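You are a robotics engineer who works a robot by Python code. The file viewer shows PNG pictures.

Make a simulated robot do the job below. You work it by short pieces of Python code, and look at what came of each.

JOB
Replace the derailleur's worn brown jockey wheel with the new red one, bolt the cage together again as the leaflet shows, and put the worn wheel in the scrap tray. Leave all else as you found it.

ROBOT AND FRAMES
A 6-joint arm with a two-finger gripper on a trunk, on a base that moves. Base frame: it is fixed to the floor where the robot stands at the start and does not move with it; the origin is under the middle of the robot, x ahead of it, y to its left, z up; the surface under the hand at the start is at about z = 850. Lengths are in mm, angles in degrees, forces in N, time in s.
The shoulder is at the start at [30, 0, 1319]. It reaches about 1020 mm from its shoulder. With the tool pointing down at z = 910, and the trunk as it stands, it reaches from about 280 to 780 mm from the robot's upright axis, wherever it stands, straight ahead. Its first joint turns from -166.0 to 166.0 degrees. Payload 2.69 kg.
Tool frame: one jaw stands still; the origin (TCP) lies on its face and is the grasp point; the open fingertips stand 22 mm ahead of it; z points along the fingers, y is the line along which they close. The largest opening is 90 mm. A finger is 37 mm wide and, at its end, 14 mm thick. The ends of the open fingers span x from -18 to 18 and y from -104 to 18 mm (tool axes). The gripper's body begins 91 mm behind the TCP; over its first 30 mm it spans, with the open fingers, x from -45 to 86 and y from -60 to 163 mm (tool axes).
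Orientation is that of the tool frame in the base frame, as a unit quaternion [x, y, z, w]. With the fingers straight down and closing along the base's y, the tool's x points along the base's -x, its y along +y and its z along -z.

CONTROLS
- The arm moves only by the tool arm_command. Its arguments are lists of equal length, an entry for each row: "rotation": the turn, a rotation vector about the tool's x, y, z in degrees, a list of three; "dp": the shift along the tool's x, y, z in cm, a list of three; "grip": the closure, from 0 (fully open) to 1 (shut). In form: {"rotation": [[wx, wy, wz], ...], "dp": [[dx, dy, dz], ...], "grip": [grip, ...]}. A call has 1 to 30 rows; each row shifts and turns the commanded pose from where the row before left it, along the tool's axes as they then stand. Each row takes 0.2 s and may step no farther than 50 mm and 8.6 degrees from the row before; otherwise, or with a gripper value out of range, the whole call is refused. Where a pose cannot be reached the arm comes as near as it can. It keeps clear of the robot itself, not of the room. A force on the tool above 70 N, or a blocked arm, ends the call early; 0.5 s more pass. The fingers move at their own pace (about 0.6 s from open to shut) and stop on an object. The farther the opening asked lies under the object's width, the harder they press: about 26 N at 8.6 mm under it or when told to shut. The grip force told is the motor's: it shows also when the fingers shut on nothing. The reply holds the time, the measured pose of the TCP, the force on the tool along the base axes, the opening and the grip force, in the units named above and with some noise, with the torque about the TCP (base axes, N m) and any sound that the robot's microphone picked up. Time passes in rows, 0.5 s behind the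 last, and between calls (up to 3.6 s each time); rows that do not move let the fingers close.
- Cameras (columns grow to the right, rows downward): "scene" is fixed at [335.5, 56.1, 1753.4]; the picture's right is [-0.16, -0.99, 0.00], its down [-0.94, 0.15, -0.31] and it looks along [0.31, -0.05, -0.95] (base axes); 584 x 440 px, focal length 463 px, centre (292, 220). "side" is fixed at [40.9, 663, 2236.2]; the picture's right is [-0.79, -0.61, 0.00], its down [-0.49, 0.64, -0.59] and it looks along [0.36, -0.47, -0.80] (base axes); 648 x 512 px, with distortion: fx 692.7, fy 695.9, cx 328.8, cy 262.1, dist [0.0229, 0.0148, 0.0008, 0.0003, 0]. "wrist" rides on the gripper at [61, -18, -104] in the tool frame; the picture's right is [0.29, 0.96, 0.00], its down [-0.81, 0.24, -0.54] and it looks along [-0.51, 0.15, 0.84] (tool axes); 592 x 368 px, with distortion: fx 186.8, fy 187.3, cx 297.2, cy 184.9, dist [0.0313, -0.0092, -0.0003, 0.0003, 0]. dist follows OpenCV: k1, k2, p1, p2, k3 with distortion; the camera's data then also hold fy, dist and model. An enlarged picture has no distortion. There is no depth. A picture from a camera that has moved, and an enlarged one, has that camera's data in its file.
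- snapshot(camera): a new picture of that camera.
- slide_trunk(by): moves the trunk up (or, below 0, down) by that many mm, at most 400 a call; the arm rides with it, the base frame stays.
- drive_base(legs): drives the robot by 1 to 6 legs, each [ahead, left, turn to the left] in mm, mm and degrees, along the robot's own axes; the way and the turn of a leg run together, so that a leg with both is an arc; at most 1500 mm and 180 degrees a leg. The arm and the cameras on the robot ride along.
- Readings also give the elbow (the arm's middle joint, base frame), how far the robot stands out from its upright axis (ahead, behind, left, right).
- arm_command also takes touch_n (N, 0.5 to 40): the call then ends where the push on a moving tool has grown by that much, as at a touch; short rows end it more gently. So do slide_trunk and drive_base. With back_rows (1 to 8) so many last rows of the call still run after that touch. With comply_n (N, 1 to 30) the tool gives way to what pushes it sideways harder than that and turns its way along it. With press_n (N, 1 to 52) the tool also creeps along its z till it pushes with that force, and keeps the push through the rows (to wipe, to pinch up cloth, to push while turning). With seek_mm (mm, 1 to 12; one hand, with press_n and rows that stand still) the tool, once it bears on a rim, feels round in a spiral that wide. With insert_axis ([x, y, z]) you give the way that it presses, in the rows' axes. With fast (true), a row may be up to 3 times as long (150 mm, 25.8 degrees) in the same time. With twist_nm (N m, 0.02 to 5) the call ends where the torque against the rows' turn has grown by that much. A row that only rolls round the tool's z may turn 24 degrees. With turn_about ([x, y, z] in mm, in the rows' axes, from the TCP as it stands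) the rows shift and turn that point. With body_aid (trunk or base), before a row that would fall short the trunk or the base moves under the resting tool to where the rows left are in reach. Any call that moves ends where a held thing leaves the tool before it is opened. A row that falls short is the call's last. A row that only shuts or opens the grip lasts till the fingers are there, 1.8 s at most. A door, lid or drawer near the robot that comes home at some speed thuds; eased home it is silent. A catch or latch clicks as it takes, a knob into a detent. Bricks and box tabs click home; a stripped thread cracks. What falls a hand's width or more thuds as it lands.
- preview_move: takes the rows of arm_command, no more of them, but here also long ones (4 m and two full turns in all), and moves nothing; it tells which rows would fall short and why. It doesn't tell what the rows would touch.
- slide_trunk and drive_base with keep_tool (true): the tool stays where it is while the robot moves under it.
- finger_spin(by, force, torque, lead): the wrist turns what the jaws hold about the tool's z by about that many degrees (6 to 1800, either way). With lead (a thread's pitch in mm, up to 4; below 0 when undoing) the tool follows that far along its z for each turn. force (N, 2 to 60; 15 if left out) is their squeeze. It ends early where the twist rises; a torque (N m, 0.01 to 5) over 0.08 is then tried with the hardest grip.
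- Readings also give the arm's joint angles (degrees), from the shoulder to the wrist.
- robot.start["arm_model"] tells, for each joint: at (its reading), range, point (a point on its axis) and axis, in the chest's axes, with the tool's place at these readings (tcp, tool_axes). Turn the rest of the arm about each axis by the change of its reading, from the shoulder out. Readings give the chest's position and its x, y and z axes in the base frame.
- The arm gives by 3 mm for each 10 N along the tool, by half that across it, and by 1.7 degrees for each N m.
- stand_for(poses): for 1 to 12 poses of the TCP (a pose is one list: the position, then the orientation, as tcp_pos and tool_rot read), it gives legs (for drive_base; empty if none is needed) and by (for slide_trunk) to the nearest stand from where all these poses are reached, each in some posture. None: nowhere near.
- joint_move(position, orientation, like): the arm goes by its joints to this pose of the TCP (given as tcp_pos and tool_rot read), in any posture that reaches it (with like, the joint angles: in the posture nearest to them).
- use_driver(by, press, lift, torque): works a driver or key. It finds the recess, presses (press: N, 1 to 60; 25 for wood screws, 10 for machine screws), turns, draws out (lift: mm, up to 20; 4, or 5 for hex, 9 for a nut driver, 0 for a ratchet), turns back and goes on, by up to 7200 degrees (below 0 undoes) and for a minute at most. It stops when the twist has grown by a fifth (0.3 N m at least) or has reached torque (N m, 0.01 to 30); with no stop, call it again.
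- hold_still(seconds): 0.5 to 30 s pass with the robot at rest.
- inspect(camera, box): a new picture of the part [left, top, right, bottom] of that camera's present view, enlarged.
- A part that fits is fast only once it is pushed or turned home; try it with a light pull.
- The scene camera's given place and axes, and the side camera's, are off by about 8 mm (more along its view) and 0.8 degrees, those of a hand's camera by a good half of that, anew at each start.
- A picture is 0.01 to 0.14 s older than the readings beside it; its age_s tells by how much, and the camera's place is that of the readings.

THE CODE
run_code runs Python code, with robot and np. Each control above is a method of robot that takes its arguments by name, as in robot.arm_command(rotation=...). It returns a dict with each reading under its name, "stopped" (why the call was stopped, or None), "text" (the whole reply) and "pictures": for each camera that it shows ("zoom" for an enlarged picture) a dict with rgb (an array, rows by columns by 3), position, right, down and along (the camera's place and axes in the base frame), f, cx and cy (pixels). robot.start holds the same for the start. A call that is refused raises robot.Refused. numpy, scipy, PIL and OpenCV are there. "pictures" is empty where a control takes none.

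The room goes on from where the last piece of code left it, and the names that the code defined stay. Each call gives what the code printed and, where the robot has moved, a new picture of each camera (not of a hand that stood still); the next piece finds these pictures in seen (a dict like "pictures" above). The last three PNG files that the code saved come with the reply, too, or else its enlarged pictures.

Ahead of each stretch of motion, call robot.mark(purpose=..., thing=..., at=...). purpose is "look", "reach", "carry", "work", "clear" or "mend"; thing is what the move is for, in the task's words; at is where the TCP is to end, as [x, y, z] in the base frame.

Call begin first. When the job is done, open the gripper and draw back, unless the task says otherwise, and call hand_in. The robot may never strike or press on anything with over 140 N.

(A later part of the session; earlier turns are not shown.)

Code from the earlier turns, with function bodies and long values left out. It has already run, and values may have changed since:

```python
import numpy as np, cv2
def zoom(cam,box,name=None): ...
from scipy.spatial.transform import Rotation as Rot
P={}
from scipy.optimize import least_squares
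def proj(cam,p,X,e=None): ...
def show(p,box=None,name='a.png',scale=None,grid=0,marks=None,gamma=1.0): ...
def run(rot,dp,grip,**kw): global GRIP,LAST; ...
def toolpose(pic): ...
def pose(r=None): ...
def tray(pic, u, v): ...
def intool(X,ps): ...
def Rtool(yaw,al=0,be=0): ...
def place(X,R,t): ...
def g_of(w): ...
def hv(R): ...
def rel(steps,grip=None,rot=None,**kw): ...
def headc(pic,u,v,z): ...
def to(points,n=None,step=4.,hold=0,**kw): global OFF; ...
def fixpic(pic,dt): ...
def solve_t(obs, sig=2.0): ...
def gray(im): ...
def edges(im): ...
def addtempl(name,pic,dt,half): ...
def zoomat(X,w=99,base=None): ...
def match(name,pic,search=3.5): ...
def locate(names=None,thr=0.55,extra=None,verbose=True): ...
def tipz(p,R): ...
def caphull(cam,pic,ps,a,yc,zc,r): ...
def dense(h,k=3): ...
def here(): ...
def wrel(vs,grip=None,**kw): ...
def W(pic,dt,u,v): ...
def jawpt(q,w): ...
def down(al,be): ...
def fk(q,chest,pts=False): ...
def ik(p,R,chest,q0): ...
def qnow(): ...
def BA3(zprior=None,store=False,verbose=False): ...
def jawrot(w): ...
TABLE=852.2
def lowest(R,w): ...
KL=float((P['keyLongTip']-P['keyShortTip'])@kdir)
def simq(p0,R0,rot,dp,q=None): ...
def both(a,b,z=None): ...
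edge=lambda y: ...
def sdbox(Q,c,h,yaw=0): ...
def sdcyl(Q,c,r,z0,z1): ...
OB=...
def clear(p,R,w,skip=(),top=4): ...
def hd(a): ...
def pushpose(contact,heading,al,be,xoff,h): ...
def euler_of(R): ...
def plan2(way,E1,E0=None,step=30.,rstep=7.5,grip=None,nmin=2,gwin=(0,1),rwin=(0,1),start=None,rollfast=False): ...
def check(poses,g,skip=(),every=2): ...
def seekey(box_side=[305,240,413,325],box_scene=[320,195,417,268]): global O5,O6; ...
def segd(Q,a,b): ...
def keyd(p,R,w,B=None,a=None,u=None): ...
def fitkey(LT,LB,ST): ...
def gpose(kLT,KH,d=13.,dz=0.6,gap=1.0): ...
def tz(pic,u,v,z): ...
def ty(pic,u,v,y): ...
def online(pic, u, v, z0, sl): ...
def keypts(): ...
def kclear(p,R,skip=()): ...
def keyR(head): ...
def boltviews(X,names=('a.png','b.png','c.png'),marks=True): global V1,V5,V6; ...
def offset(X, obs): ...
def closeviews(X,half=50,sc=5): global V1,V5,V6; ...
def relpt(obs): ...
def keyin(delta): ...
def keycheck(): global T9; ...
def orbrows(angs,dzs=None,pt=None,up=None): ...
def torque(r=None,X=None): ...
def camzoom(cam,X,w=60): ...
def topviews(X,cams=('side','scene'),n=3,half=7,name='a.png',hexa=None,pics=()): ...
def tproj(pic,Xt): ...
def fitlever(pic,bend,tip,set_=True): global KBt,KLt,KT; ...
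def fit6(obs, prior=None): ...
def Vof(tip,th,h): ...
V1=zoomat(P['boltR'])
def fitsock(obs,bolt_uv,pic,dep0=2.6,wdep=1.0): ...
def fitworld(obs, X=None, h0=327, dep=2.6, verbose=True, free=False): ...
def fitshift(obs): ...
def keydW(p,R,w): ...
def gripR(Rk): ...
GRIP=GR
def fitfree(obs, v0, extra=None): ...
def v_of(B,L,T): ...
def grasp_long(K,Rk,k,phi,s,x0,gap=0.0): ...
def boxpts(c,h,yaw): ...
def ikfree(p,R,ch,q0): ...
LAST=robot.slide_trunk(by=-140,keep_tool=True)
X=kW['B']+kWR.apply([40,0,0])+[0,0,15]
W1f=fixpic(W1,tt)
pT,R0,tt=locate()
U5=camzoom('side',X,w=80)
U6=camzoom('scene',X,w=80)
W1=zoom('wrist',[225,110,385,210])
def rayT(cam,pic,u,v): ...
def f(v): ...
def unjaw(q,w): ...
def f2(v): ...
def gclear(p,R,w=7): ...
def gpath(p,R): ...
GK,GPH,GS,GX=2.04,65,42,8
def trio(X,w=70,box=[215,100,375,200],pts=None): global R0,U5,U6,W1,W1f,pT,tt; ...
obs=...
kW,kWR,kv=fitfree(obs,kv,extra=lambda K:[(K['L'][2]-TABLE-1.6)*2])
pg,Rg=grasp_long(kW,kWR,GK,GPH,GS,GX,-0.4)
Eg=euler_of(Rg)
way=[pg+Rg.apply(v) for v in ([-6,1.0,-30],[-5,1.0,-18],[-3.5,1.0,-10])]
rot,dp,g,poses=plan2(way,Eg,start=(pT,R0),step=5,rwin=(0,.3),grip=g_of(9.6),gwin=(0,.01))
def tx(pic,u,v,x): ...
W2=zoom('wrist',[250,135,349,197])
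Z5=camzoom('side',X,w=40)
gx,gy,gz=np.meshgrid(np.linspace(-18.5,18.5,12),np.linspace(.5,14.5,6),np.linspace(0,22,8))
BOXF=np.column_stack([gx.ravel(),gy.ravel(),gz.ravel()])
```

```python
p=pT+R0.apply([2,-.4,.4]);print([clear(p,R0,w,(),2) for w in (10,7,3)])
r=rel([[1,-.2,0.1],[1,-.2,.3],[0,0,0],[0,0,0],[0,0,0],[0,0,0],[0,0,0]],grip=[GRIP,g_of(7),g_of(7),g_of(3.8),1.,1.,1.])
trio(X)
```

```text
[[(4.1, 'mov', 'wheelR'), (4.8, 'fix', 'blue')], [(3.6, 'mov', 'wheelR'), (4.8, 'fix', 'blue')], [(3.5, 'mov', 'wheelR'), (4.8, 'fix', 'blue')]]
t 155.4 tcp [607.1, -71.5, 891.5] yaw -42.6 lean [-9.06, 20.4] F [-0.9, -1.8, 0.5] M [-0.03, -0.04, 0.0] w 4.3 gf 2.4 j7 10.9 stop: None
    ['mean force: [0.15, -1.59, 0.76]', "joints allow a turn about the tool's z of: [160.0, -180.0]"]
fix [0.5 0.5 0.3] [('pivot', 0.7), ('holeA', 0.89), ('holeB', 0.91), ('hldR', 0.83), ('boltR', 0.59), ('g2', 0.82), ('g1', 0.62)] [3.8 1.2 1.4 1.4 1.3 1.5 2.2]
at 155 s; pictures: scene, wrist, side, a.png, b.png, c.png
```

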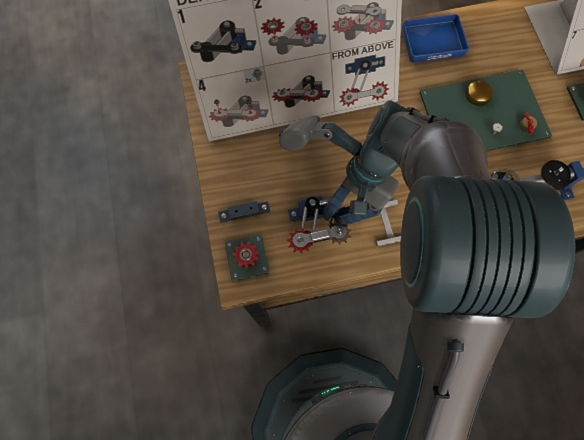

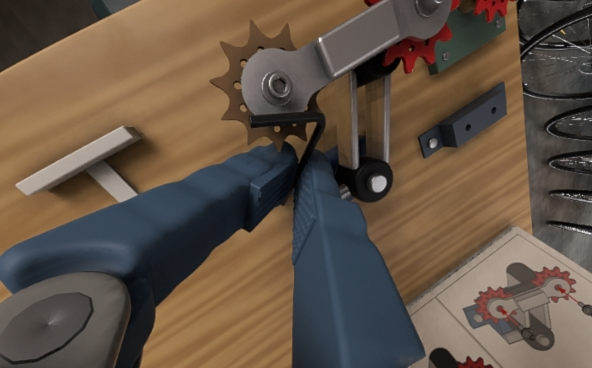

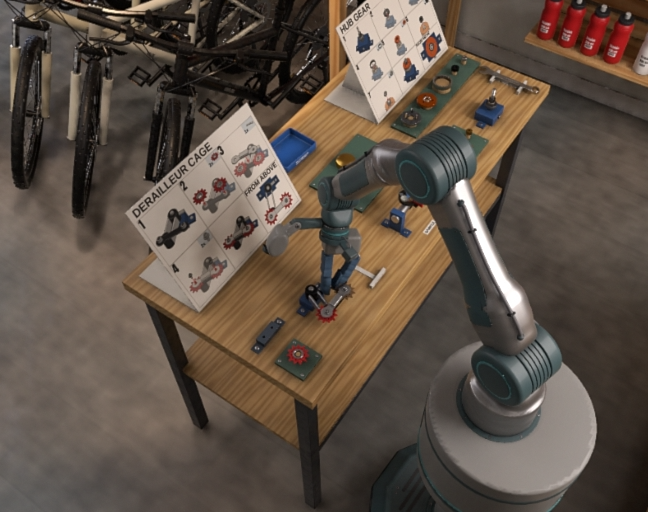

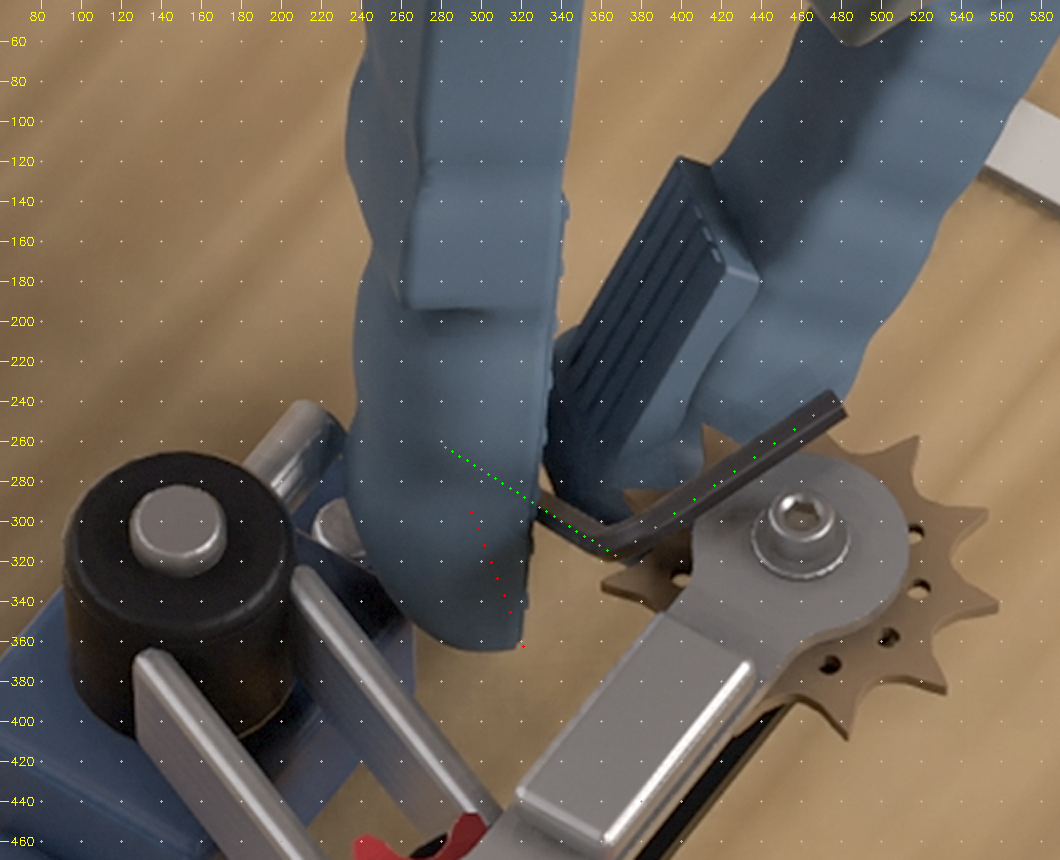

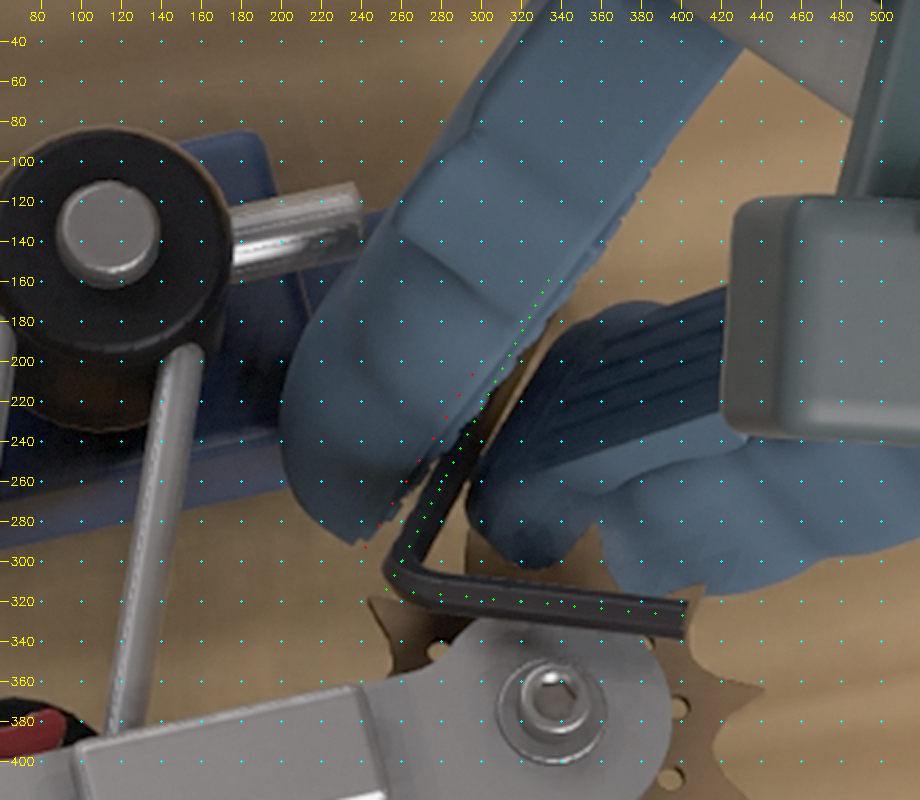

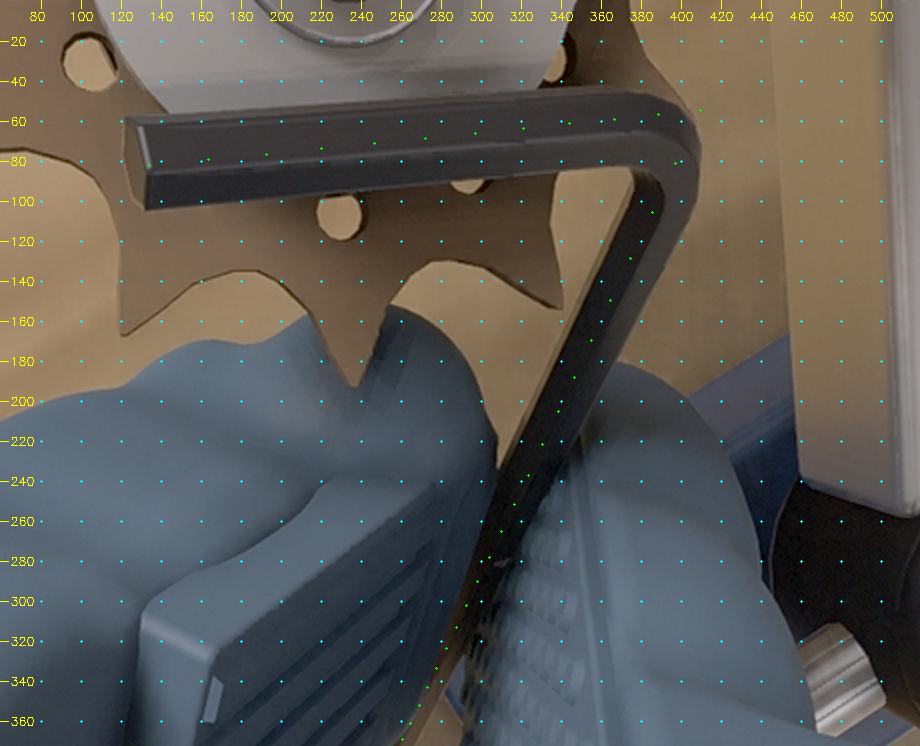

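```python
r=rel([[0,0,0]]*3,grip=1.0)
print(r['text'])
```

```text
t 156.1 tcp [607.1, -71.5, 891.5] yaw -42.6 lean [-9.06, 20.4] F [-0.1, -1.8, 1.2] M [-0.02, -0.04, 0.01] w 4.3 gf 2.9 j7 10.9 stop: None
    ['mean force: [-0.17, -1.41, 0.69]', "joints allow a turn about the tool's z of: [160.0, -180.0]"]
time_s: 156.1
tcp_pos: [607.1, -71.5, 891.5]
tool_rot: [0.342, 0.918, 0.142, -0.139]
wrist_force: [-0.1, -1.8, 1.2]
mean force: [-0.17, -1.41, 0.69]
moment: [-0.02, -0.04, 0.01]
gripper_width: 4.3
grasp_force: 2.9
joint angles: [13.1, 34.7, 0.0, 109.2, 23.0, 52.5, 10.9]
elbow: [396.0, -100.5, 1395.1]
joints allow a turn about the tool's z of: [160.0, -180.0]
trunk travel left (down, up): [-150.0, 390.0]
robot x, y, heading: [111.1, -41.2, 0.2]
stands out: [656.0, 270.0, 270.0, 270.0]
chest position: [113.5, -40.3, 1081.5]
chest axes: [[1.0, 0.0, -0.003], [0.0, 1.0, 0.0007], [0.003, -0.0007, 1.0]]
at 156 s; pictures: scene, wrist, side
```

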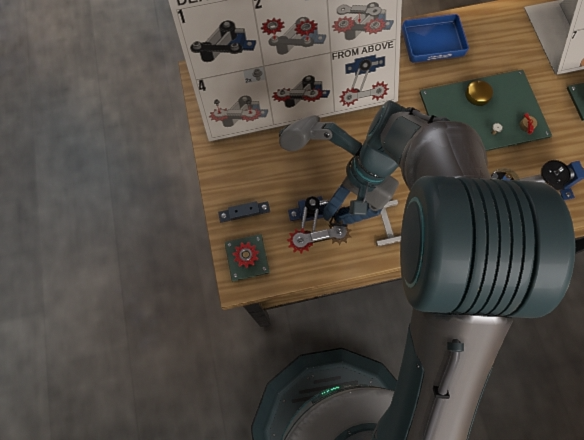

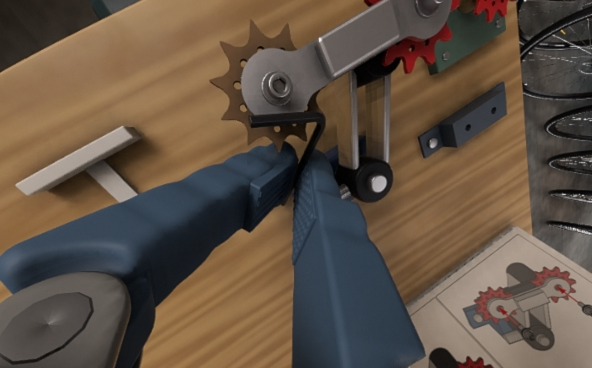

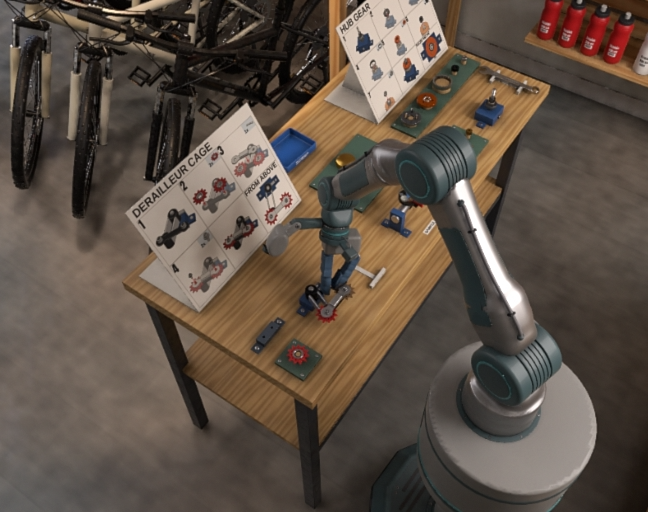

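```python
r=rel([[0,0,0]]*4,grip=[g_of(8.5),1.,1.,1.])
trio(X)
```

```text
t 157.3 tcp [607.0, -71.9, 891.2] yaw -42.5 lean [-9.03, 20.25] F [-0.2, -0.5, -0.9] M [-0.01, 0.01, -0.02] w 4.3 gf 23.4 j7 10.7 stop: None
    ['mean force: [-0.09, -0.26, 0.37]', "joints allow a turn about the tool's z of: [160.0, -180.0]"]
fix [ 0.1 -0.  -0.1] [('pivot', 0.7), ('holeA', 0.89), ('holeB', 0.9), ('hldR', 0.83), ('boltR', 0.61), ('g2', 0.81), ('g1', 0.64)] [2.2 1.1 1.4 1.3 2.2 0.9 1.7]
at 157 s; pictures: scene, wrist, side, a.png, b.png, c.png
```

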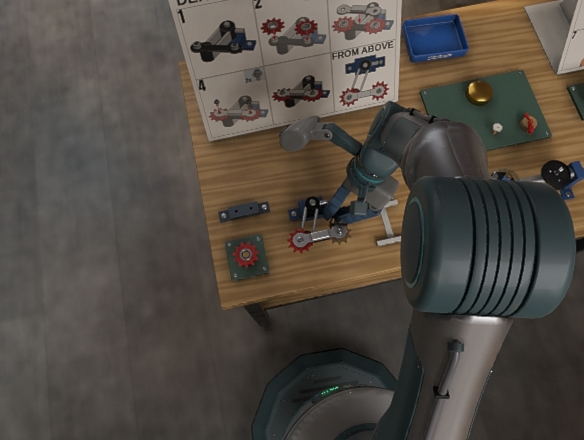

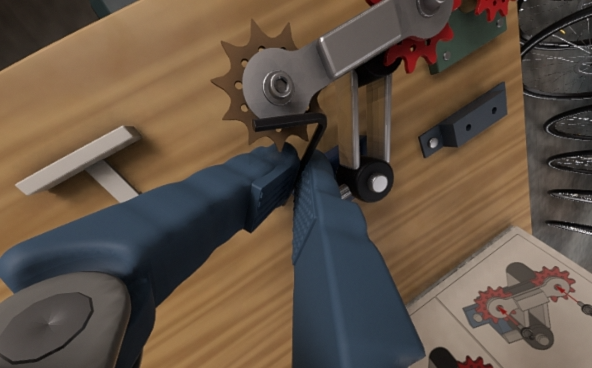

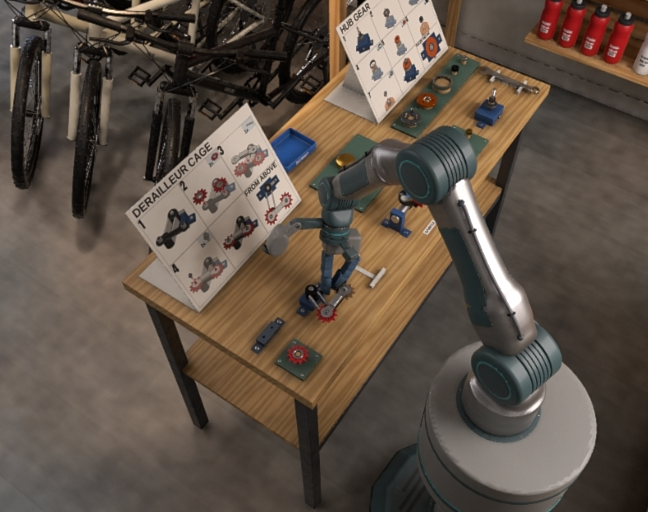

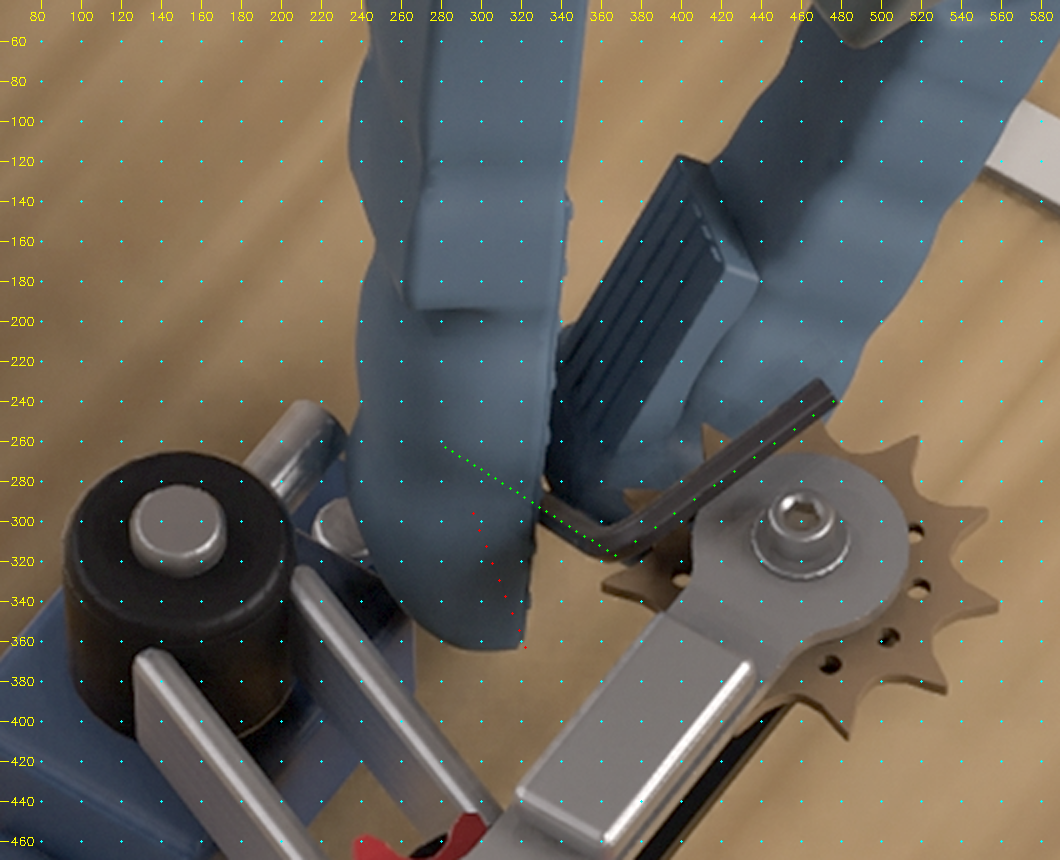

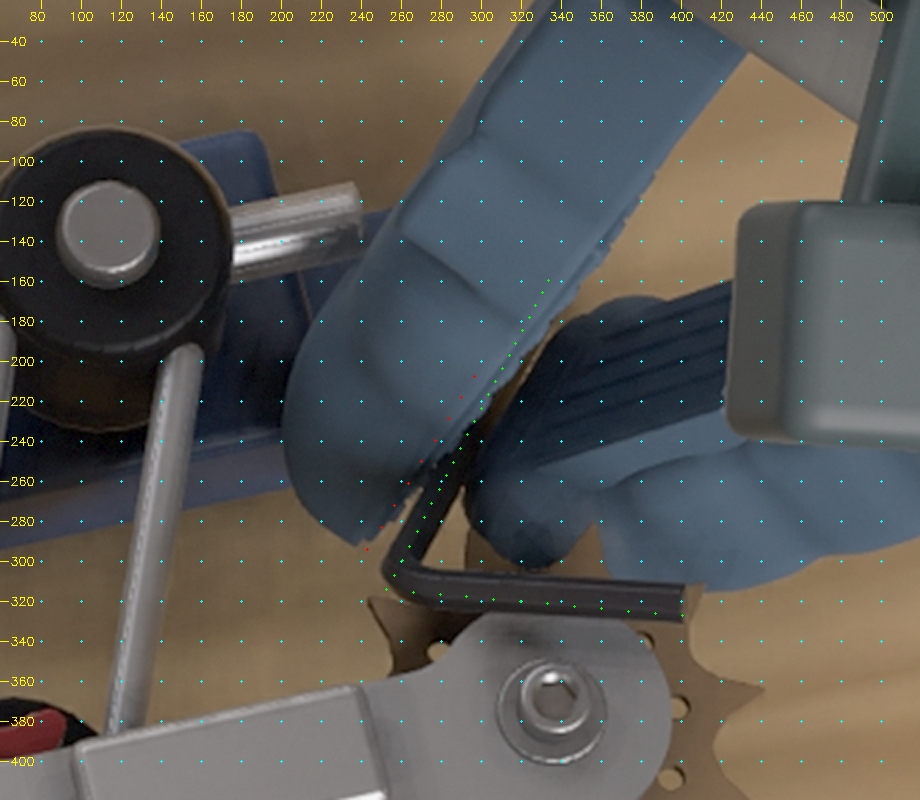

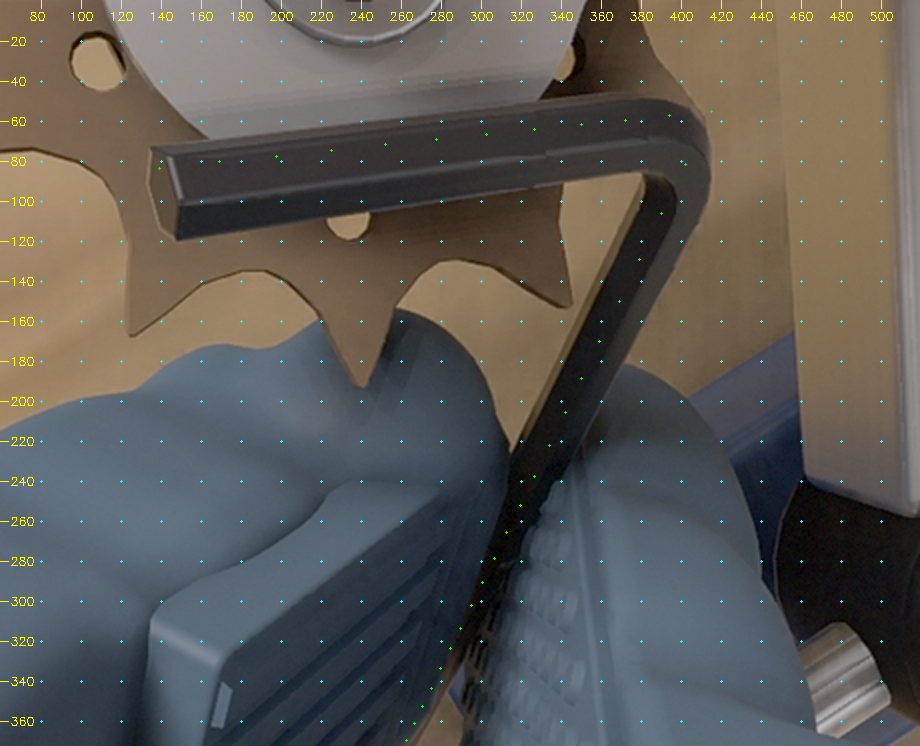

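```python
KLt,KBt,KT=[intool(kW[n],(pT,R0)) for n in 'LBT'];print(KLt,KBt,KT)
ch=np.array(LAST['chest position'])
def uprightR(psi):
    R=Rtool(psi,0,65);a=R.apply(KLt-KBt);a/=np.linalg.norm(a)
    ax=np.cross(a,[0,0,-1]);return Rot.from_rotvec(ax/np.linalg.norm(ax)*np.arcsin(np.linalg.norm(ax)))*R
OB['leaflet']=lambda Q:np.where((Q[:,1]<175)&(Q[:,1]>-290),((820+(153-Q[:,1])*0.06)-Q[:,0])*0.92+np.maximum(Q[:,2]-TABLE,0)*0.38,200)
for psi in (-60,-30,30,60,75,90,105,120,135):
    R=uprightR(psi);p=place(P['holeA']-[0,0,9],R,KLt)
    q=ikfree(p,R,ch,np.array([-25,50,100,-70 if psi>0 else 50,80,-psi+60.]))
    print(psi,euler_of(R).round(0),clear(p,R,4,(),3),q.round(0))
```

```text
[-38.8  -1.2  26.6] [ 44.9  -1.1 -12.2] [ 37.3 -29.3 -28.7]
-60 [-60.   0.  65.] [(-12.0, 'body', 'leaflet'), (14.2, 'fix', 'holder'), (15.6, 'mov', 'holder')] [ 3. 57. 85. 50. 89. 31.]
-30 [-30.   0.  65.] [(-16.7, 'body', 'leaflet'), (14.2, 'fix', 'holder'), (15.6, 'mov', 'holder')] [ -4.  67.  62.  32. 109.  27.]
30 [30.  0. 65.] [(14.2, 'fix', 'holder'), (16.5, 'mov', 'holder'), (28.0, 'body', 'leaflet')] [-21.  76.  42. -10. 127. -10.]
60 [60.  0. 65.] [(14.2, 'fix', 'holder'), (16.9, 'mov', 'holder'), (28.6, 'fix', 'bench')] [-30.  68.  59. -29. 112. -26.]
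75 [75.  0. 65.] [(14.2, 'fix', 'holder'), (16.6, 'mov', 'holder'), (28.6, 'fix', 'bench')] [-34.  63.  70. -38. 102. -30.]
90 [90.  0. 65.] [(14.2, 'fix', 'holder'), (16.0, 'mov', 'holder'), (28.6, 'fix', 'bench')] [-37.  58.  82. -46.  92. -31.]
105 [105.   0.  65.] [(14.2, 'fix', 'holder'), (15.6, 'mov', 'holder'), (28.6, 'fix', 'bench')] [-40.  53.  94. -56.  82. -30.]
120 [120.   0.  65.] [(14.2, 'fix', 'holder'), (15.6, 'mov', 'holder'), (28.6, 'fix', 'bench')] [-42.  48. 105. -68.  73. -27.]
135 [135.   0.  65.] [(14.2, 'fix', 'holder'), (15.7, 'mov', 'holder'), (28.6, 'fix', 'bench')] [-42.  44. 116. -84.  65. -21.]
at 157 s; pictures: none, as the robot has not moved
```

```python
Re=uprightR(110);Ee=euler_of(Re);pe=place(P['holeA']+[0,0,8],Re,KLt);print(pe,Ee)
p1=pT+R0.apply([-4,-.3,-12]);p2=pT+R0.apply([-6,-.3,-36])
rotA,dpA,gA,posesA=plan2([p1,p2],euler_of(R0),start=(pT,R0),step=7)
rotB,dpB,gB,posesB=plan2([p2+[6,-6,22],np.array([640,-30,972.]),np.array([648,70,965.]),pe+[0,-2,16],pe],Ee,start=(p2,R0),step=18,rstep=7.5,rwin=[(.03,.8),(0,.6),(.4,.88)])
poses=posesA+posesB
print(len(poses),[kclear(p,R)[0] for p,R in poses]);print([clear(p,R,4,(),1)[0][0] for p,R in poses]);c,e=check(poses,gA+gB)
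assert min(kclear(p,R)[0] for p,R in poses[4:])>4 and e<.5
robot.mark(purpose='carry',thing='hex key',at=pe.tolist())
r=run(rotA,dpA,gA)
if not r['stopped'] and r['gripper_width']>3.5:
    r=run(rotB,dpB,gB)
    boltviews(P['holeA'],marks=False)
```

```text
[645.8 128.  920.9] [110.    0.1  65.1]
44 [0.5, 3.5, 7.7, 12.3, 17.1, 21.4, 24.4, 28.9, 33.7, 38.5, 42.9, 45.6, 45.5, 44.1, 42.2, 40.8, 39.2, 35.8, 34.4, 34.9, 36.4, 39.1, 42.3, 45.7, 50.1, 55.3, 60.8, 61.6, 57.3, 53.8, 51.2, 49.4, 47.8, 45.5, 42.7, 39.5, 36.0, 32.4, 28.4, 24.4, 20.5, 15.7, 10.5, 5.6]
[5.0, 5.2, 6.4, 8.0, 10.5, 13.0, 15.3, 19.3, 24.0, 26.4, 29.4, 32.2, 34.9, 37.7, 40.6, 42.3, 42.2, 42.4, 43.0, 43.8, 44.4, 45.7, 47.0, 48.9, 51.8, 55.5, 59.6, 64.2, 68.8, 71.2, 74.0, 74.1, 72.2, 70.2, 67.8, 64.9, 61.5, 57.9, 53.9, 50.0, 46.1, 41.3, 36.0, 31.2]
rows 44 clear (5.1, 'fix', 'pin', 0) ik err 0.0 end q [-40.5  49.5  98.1 -59.7  79.2 -30.9] min|j6| 53.0 max dq [2.7 1.9 2.5 4.8 2.3 3.4]
t 159.1 tcp [618.8, -87.4, 922.6] yaw -42.5 lean [-9.03, 20.25] F [0.6, -0.3, -0.8] M [-0.01, -0.02, 0.0] w 4.3 gf 23.2 j7 12.0 stop: None
    ["joints allow a turn about the tool's z of: [160.0, -180.0]"]
t 168.0 tcp [646.2, 128.4, 919.8] yaw 110.0 lean [17.84, -48.88] F [-0.7, 0.2, 1.1] M [-0.04, -0.01, -0.01] w 4.3 gf 23.8 j7 -30.5 stop: None
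    ["joints allow a turn about the tool's z of: [200.0, -140.0]"]
at 168 s; pictures: scene, wrist, side, a.png, b.png, c.png
```

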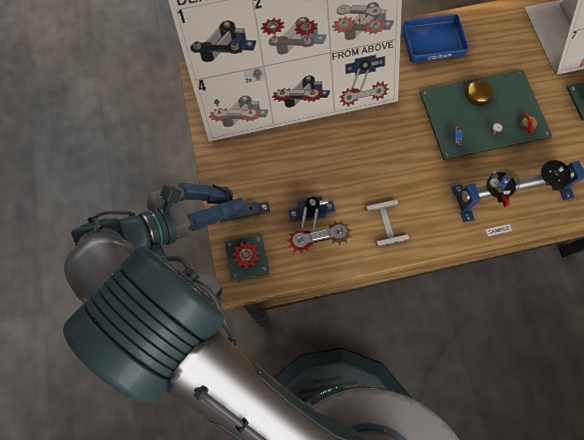

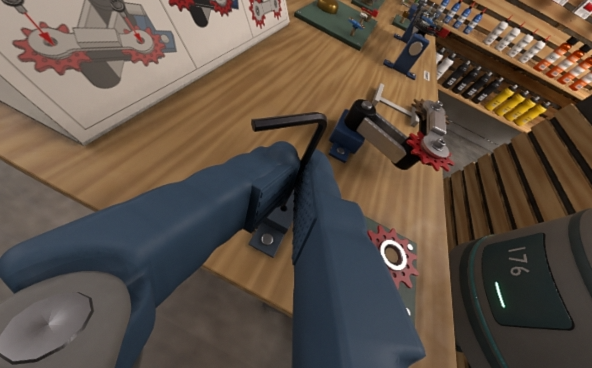

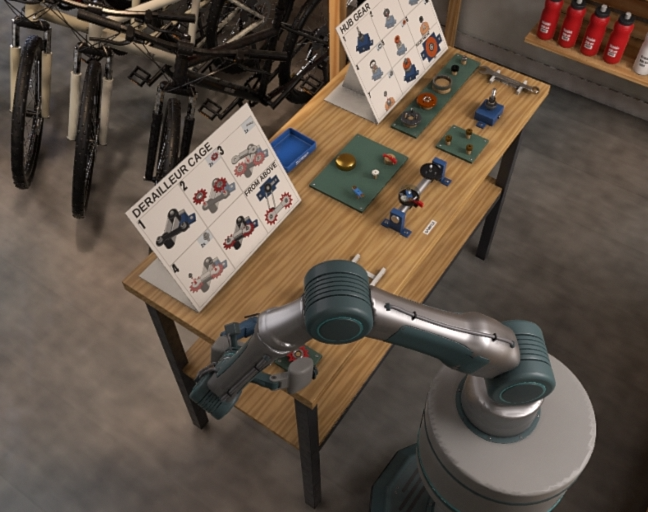

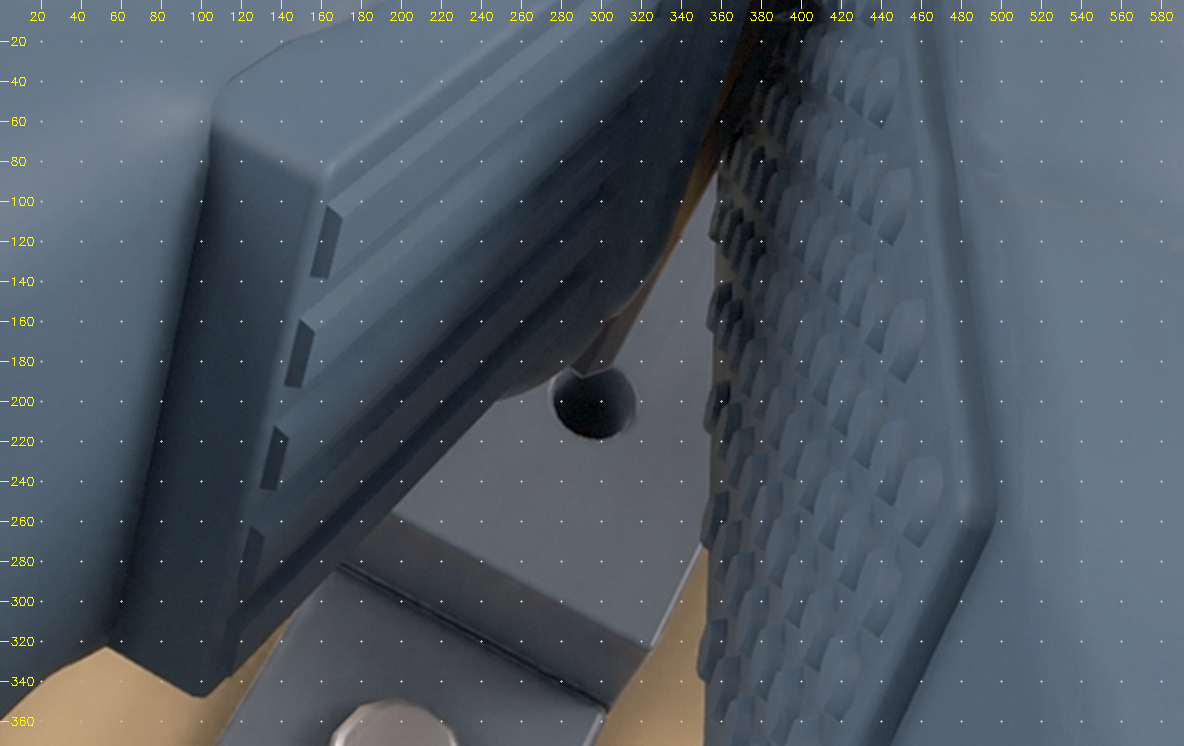

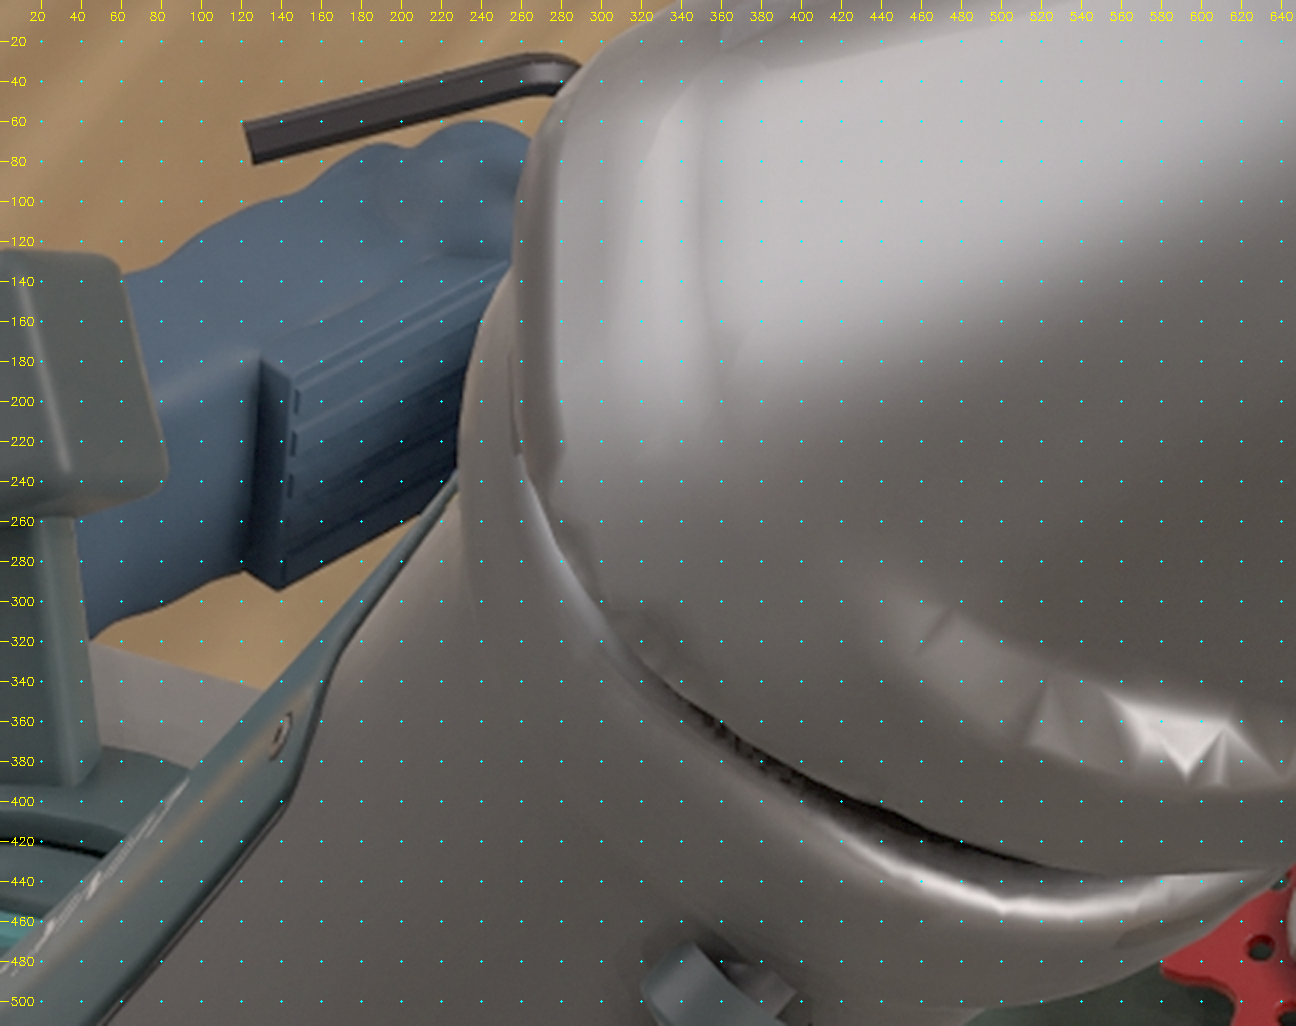

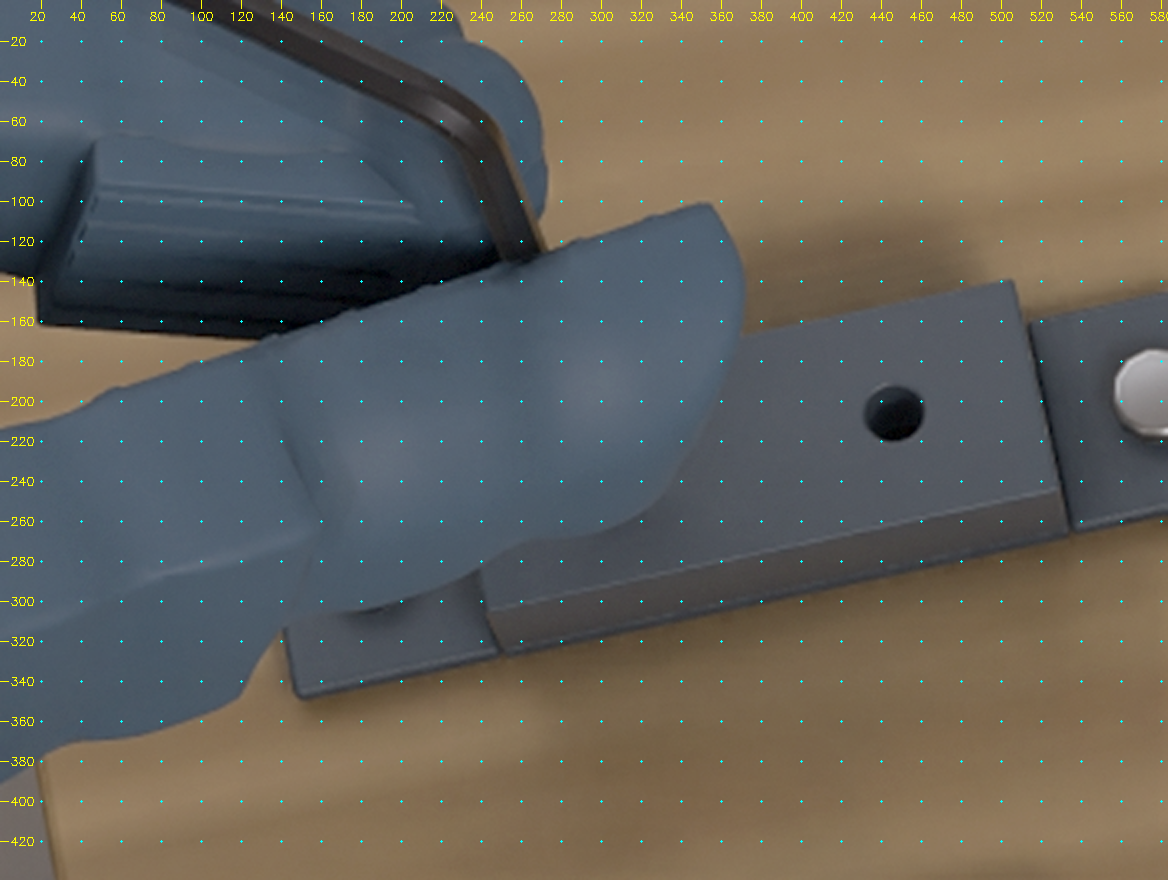

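```python
pT,R0,tt=locate()
W1=zoom('wrist',[235,100,355,175]);W1f=fixpic(W1,tt)
Kq=pT+R0.apply(keypts())
show(W1,None,'a.png',scale=2,grid=20,gamma=.55,marks=[(proj('wrist',W1f,Kq),(0,255,0))])
V1f=fixpic(V1,tt)
show(V1,[240,130,360,250],'b.png',scale=6,grid=10,gamma=.5,marks=[(proj('wrist',V1f,Kq),(0,255,0)),(proj('wrist',V1f,P['holeA']),(255,0,0))])
U6=camzoom('scene',P['holeA']+[5,10,70],w=60);show(U6,None,'c.png',scale=2,grid=20,gamma=.6,marks=[(proj('scene',U6,Kq),(0,255,0))])
print(pT+R0.apply(KLt)-P['holeA'])
```

```text
fix [ 0.3 -0.2  0.1] [('holeA', 0.6)] [0.]
[ 1.3 -0.7  6.3]
at 168 s; pictures: a.png, b.png, c.png
```

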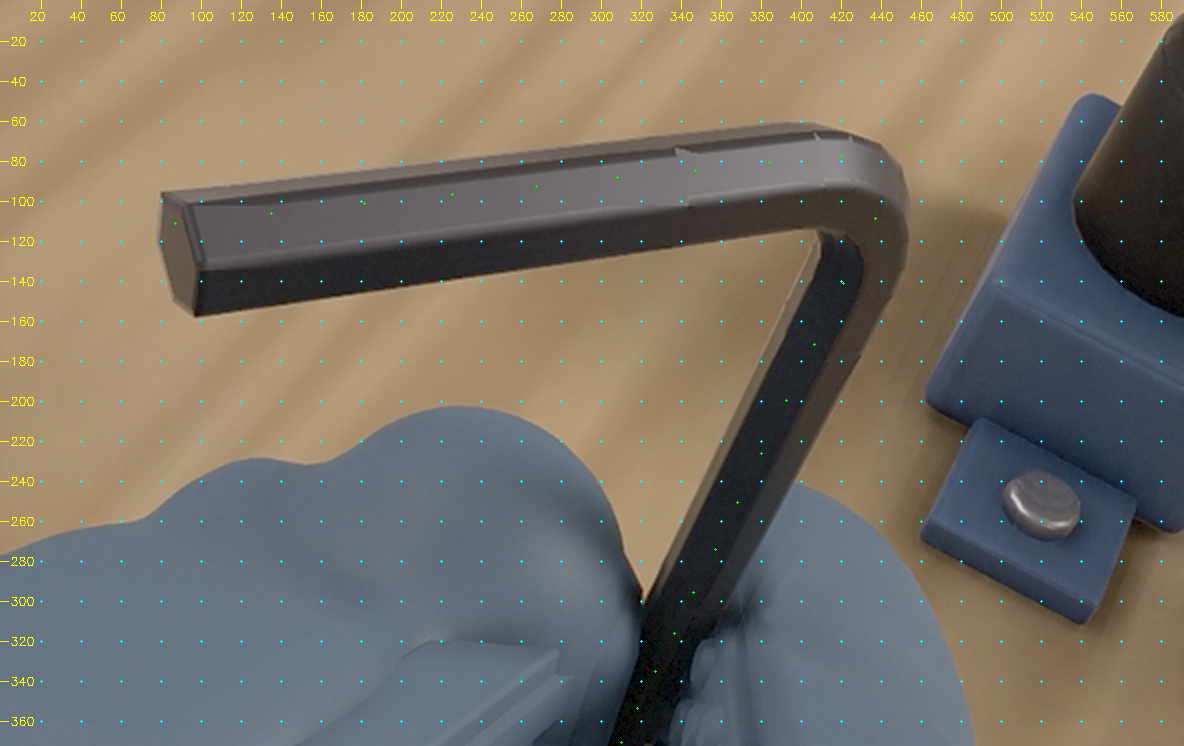

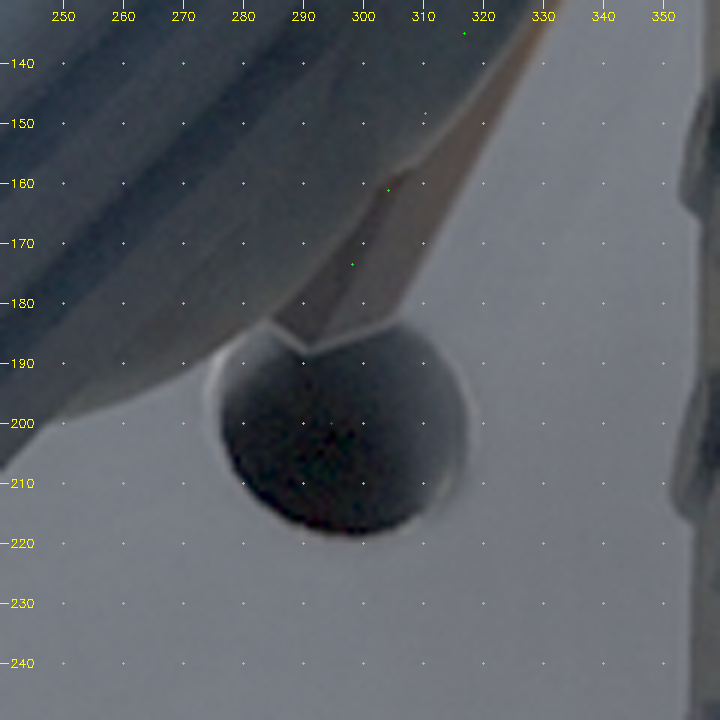

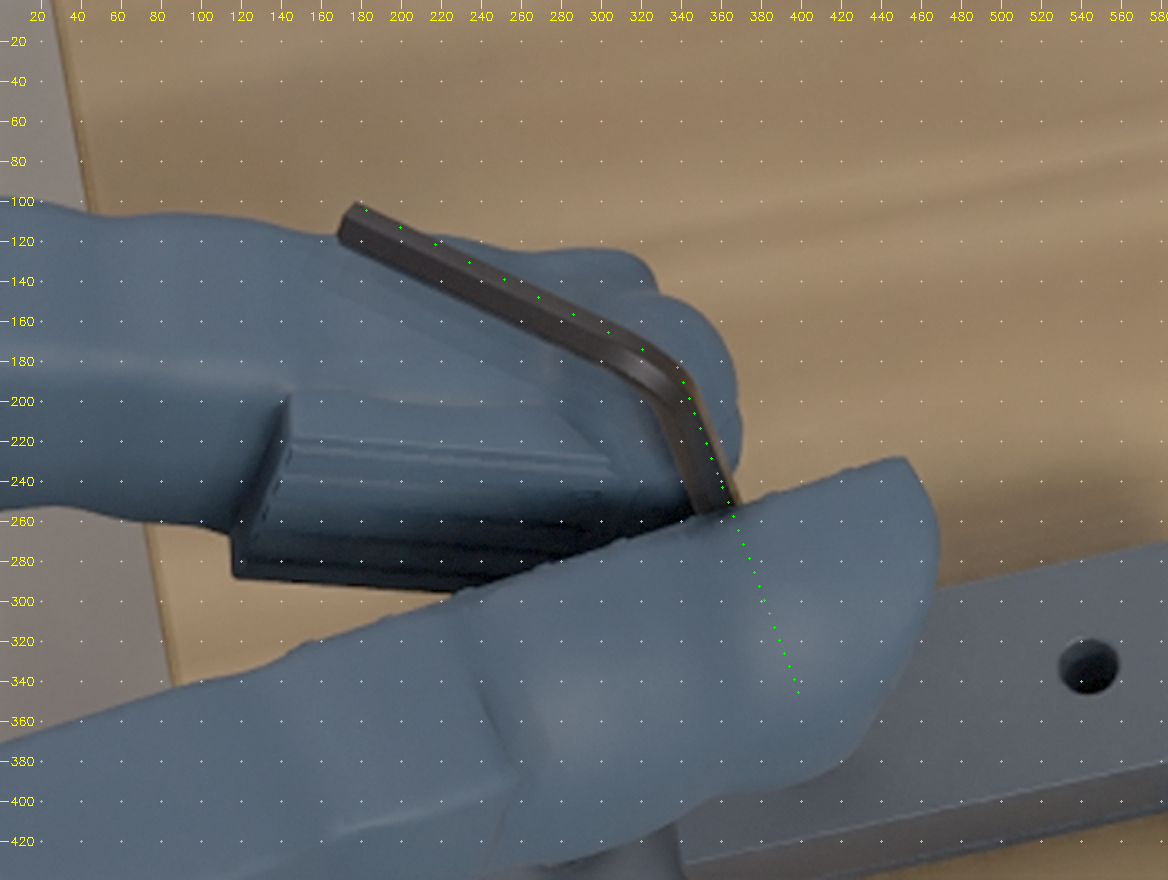

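```python
def fithand(obs,K0=None,wk=0.5,wt=0.3,set_=True):
    # joint fit of the tool's true shift and of the held key's pose in the tool
    global KLt,KBt,KT
    K0=K0 or dict(L=KLt,B=KBt,T=KT);pr,Rr=pose();C=(K0['L']+K0['B'])/2
    def mk(v): return {n:C+v[3:6]+Rot.from_rotvec(np.radians(v[:3])).apply(Q-C) for n,Q in K0.items()}
    def f(v):
        K=mk(v);out=[]
        for cam,pic,n,uv,w in obs:
            pc=fixpic(pic,pr+v[6:9]-toolpose(pic)[0]) if cam=='wrist' else pic
            Rq=toolpose(pic)[1] if cam=='wrist' else Rr
            Wd=lambda m:pr+v[6:9]+Rq.apply(K[m])
            if not isinstance(n,str): out+=list((proj(cam,pc,n)-np.array(uv,float))*w)
            elif n in P: out+=list((proj(cam,pc,P[n])-np.array(uv,float))*w)
            elif len(n)==1: out+=list((proj(cam,pc,Wd(n))-np.array(uv,float))*w)
            else:
                a,b=proj(cam,pc,np.array([Wd(n[0]),Wd(n[1])]));d=(b-a)/np.linalg.norm(b-a);e=np.array(uv,float)-a;out.append((d[0]*e[1]-d[1]*e[0])*w)
        return np.r_[out,wk*v[:6],wt*v[6:9]]
    s=least_squares(f,np.zeros(9));K=mk(s.x);print(s.x.round(1),s.fun[:-9].round(1))
    if set_: KLt,KBt,KT=K['L'],K['B'],K['T']
    return pr+s.x[6:9],Rr
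bias=proj('scene',U6,P['holeB'])-[544,333];print(bias)
pT,R0=fithand([('wrist',V1,'holeA',(296.3,200.3),1),('wrist',V1,'L',(297.5,178),1),('wrist',W1,'T',(90,126),.5),('wrist',W1,'BT',(300,94),.5),('wrist',W1,'BL',(405,175),.5),('wrist',W1,'BL',(350,285),.5),
   ('scene',U6,'T',np.array([174,110])+bias,1),('scene',U6,'BT',np.array([270,154])+bias,1),('scene',U6,'BL',np.array([352,236])+bias,1)])
d=pT+R0.apply(KLt)-P['holeA'];print(d,R0.apply(KLt-KBt)/KL)
mv=-d+[0,0,0.5]
robot.mark(purpose='carry',thing='hex key',at=(pT+mv-[0,0,9]).tolist())
r=wrel([[mv[0]*.6,mv[1]*.6,mv[2]*.35],[mv[0]*.4,mv[1]*.4,mv[2]*.35],[0,0,mv[2]*.2],[0,0,mv[2]*.1],[0,0,0],[0,0,0]])
V1=zoomat(P['holeA']);show(V1,[240,130,360,250],'a.png',scale=6,grid=10,gamma=.5)
```

```text
[-0.3 -1.4]
[ 2.1 -0.2 -1.1 -0.1 -0.1 -0.7  0.4  0.2  0.7] [-0.1 -0.2 -0.1  0.  -0.2 -0.6  0.7 -0.2  0.7 -0.4  0.  -0.1  0.5]
[1.2 0.5 7.1] [-0.  0. -1.]
t 169.2 tcp [643.8, 127.4, 913.1] yaw 110.1 lean [17.8, -48.84] F [0.1, 0.1, 0.1] M [0.0, 0.01, 0.0] w 4.3 gf 23.4 j7 -29.8 stop: None
    ['mean force: [0.24, 0.3, 0.13]', "joints allow a turn about the tool's z of: [200.0, -140.0]"]
at 169 s; pictures: scene, wrist, side, a.png
```

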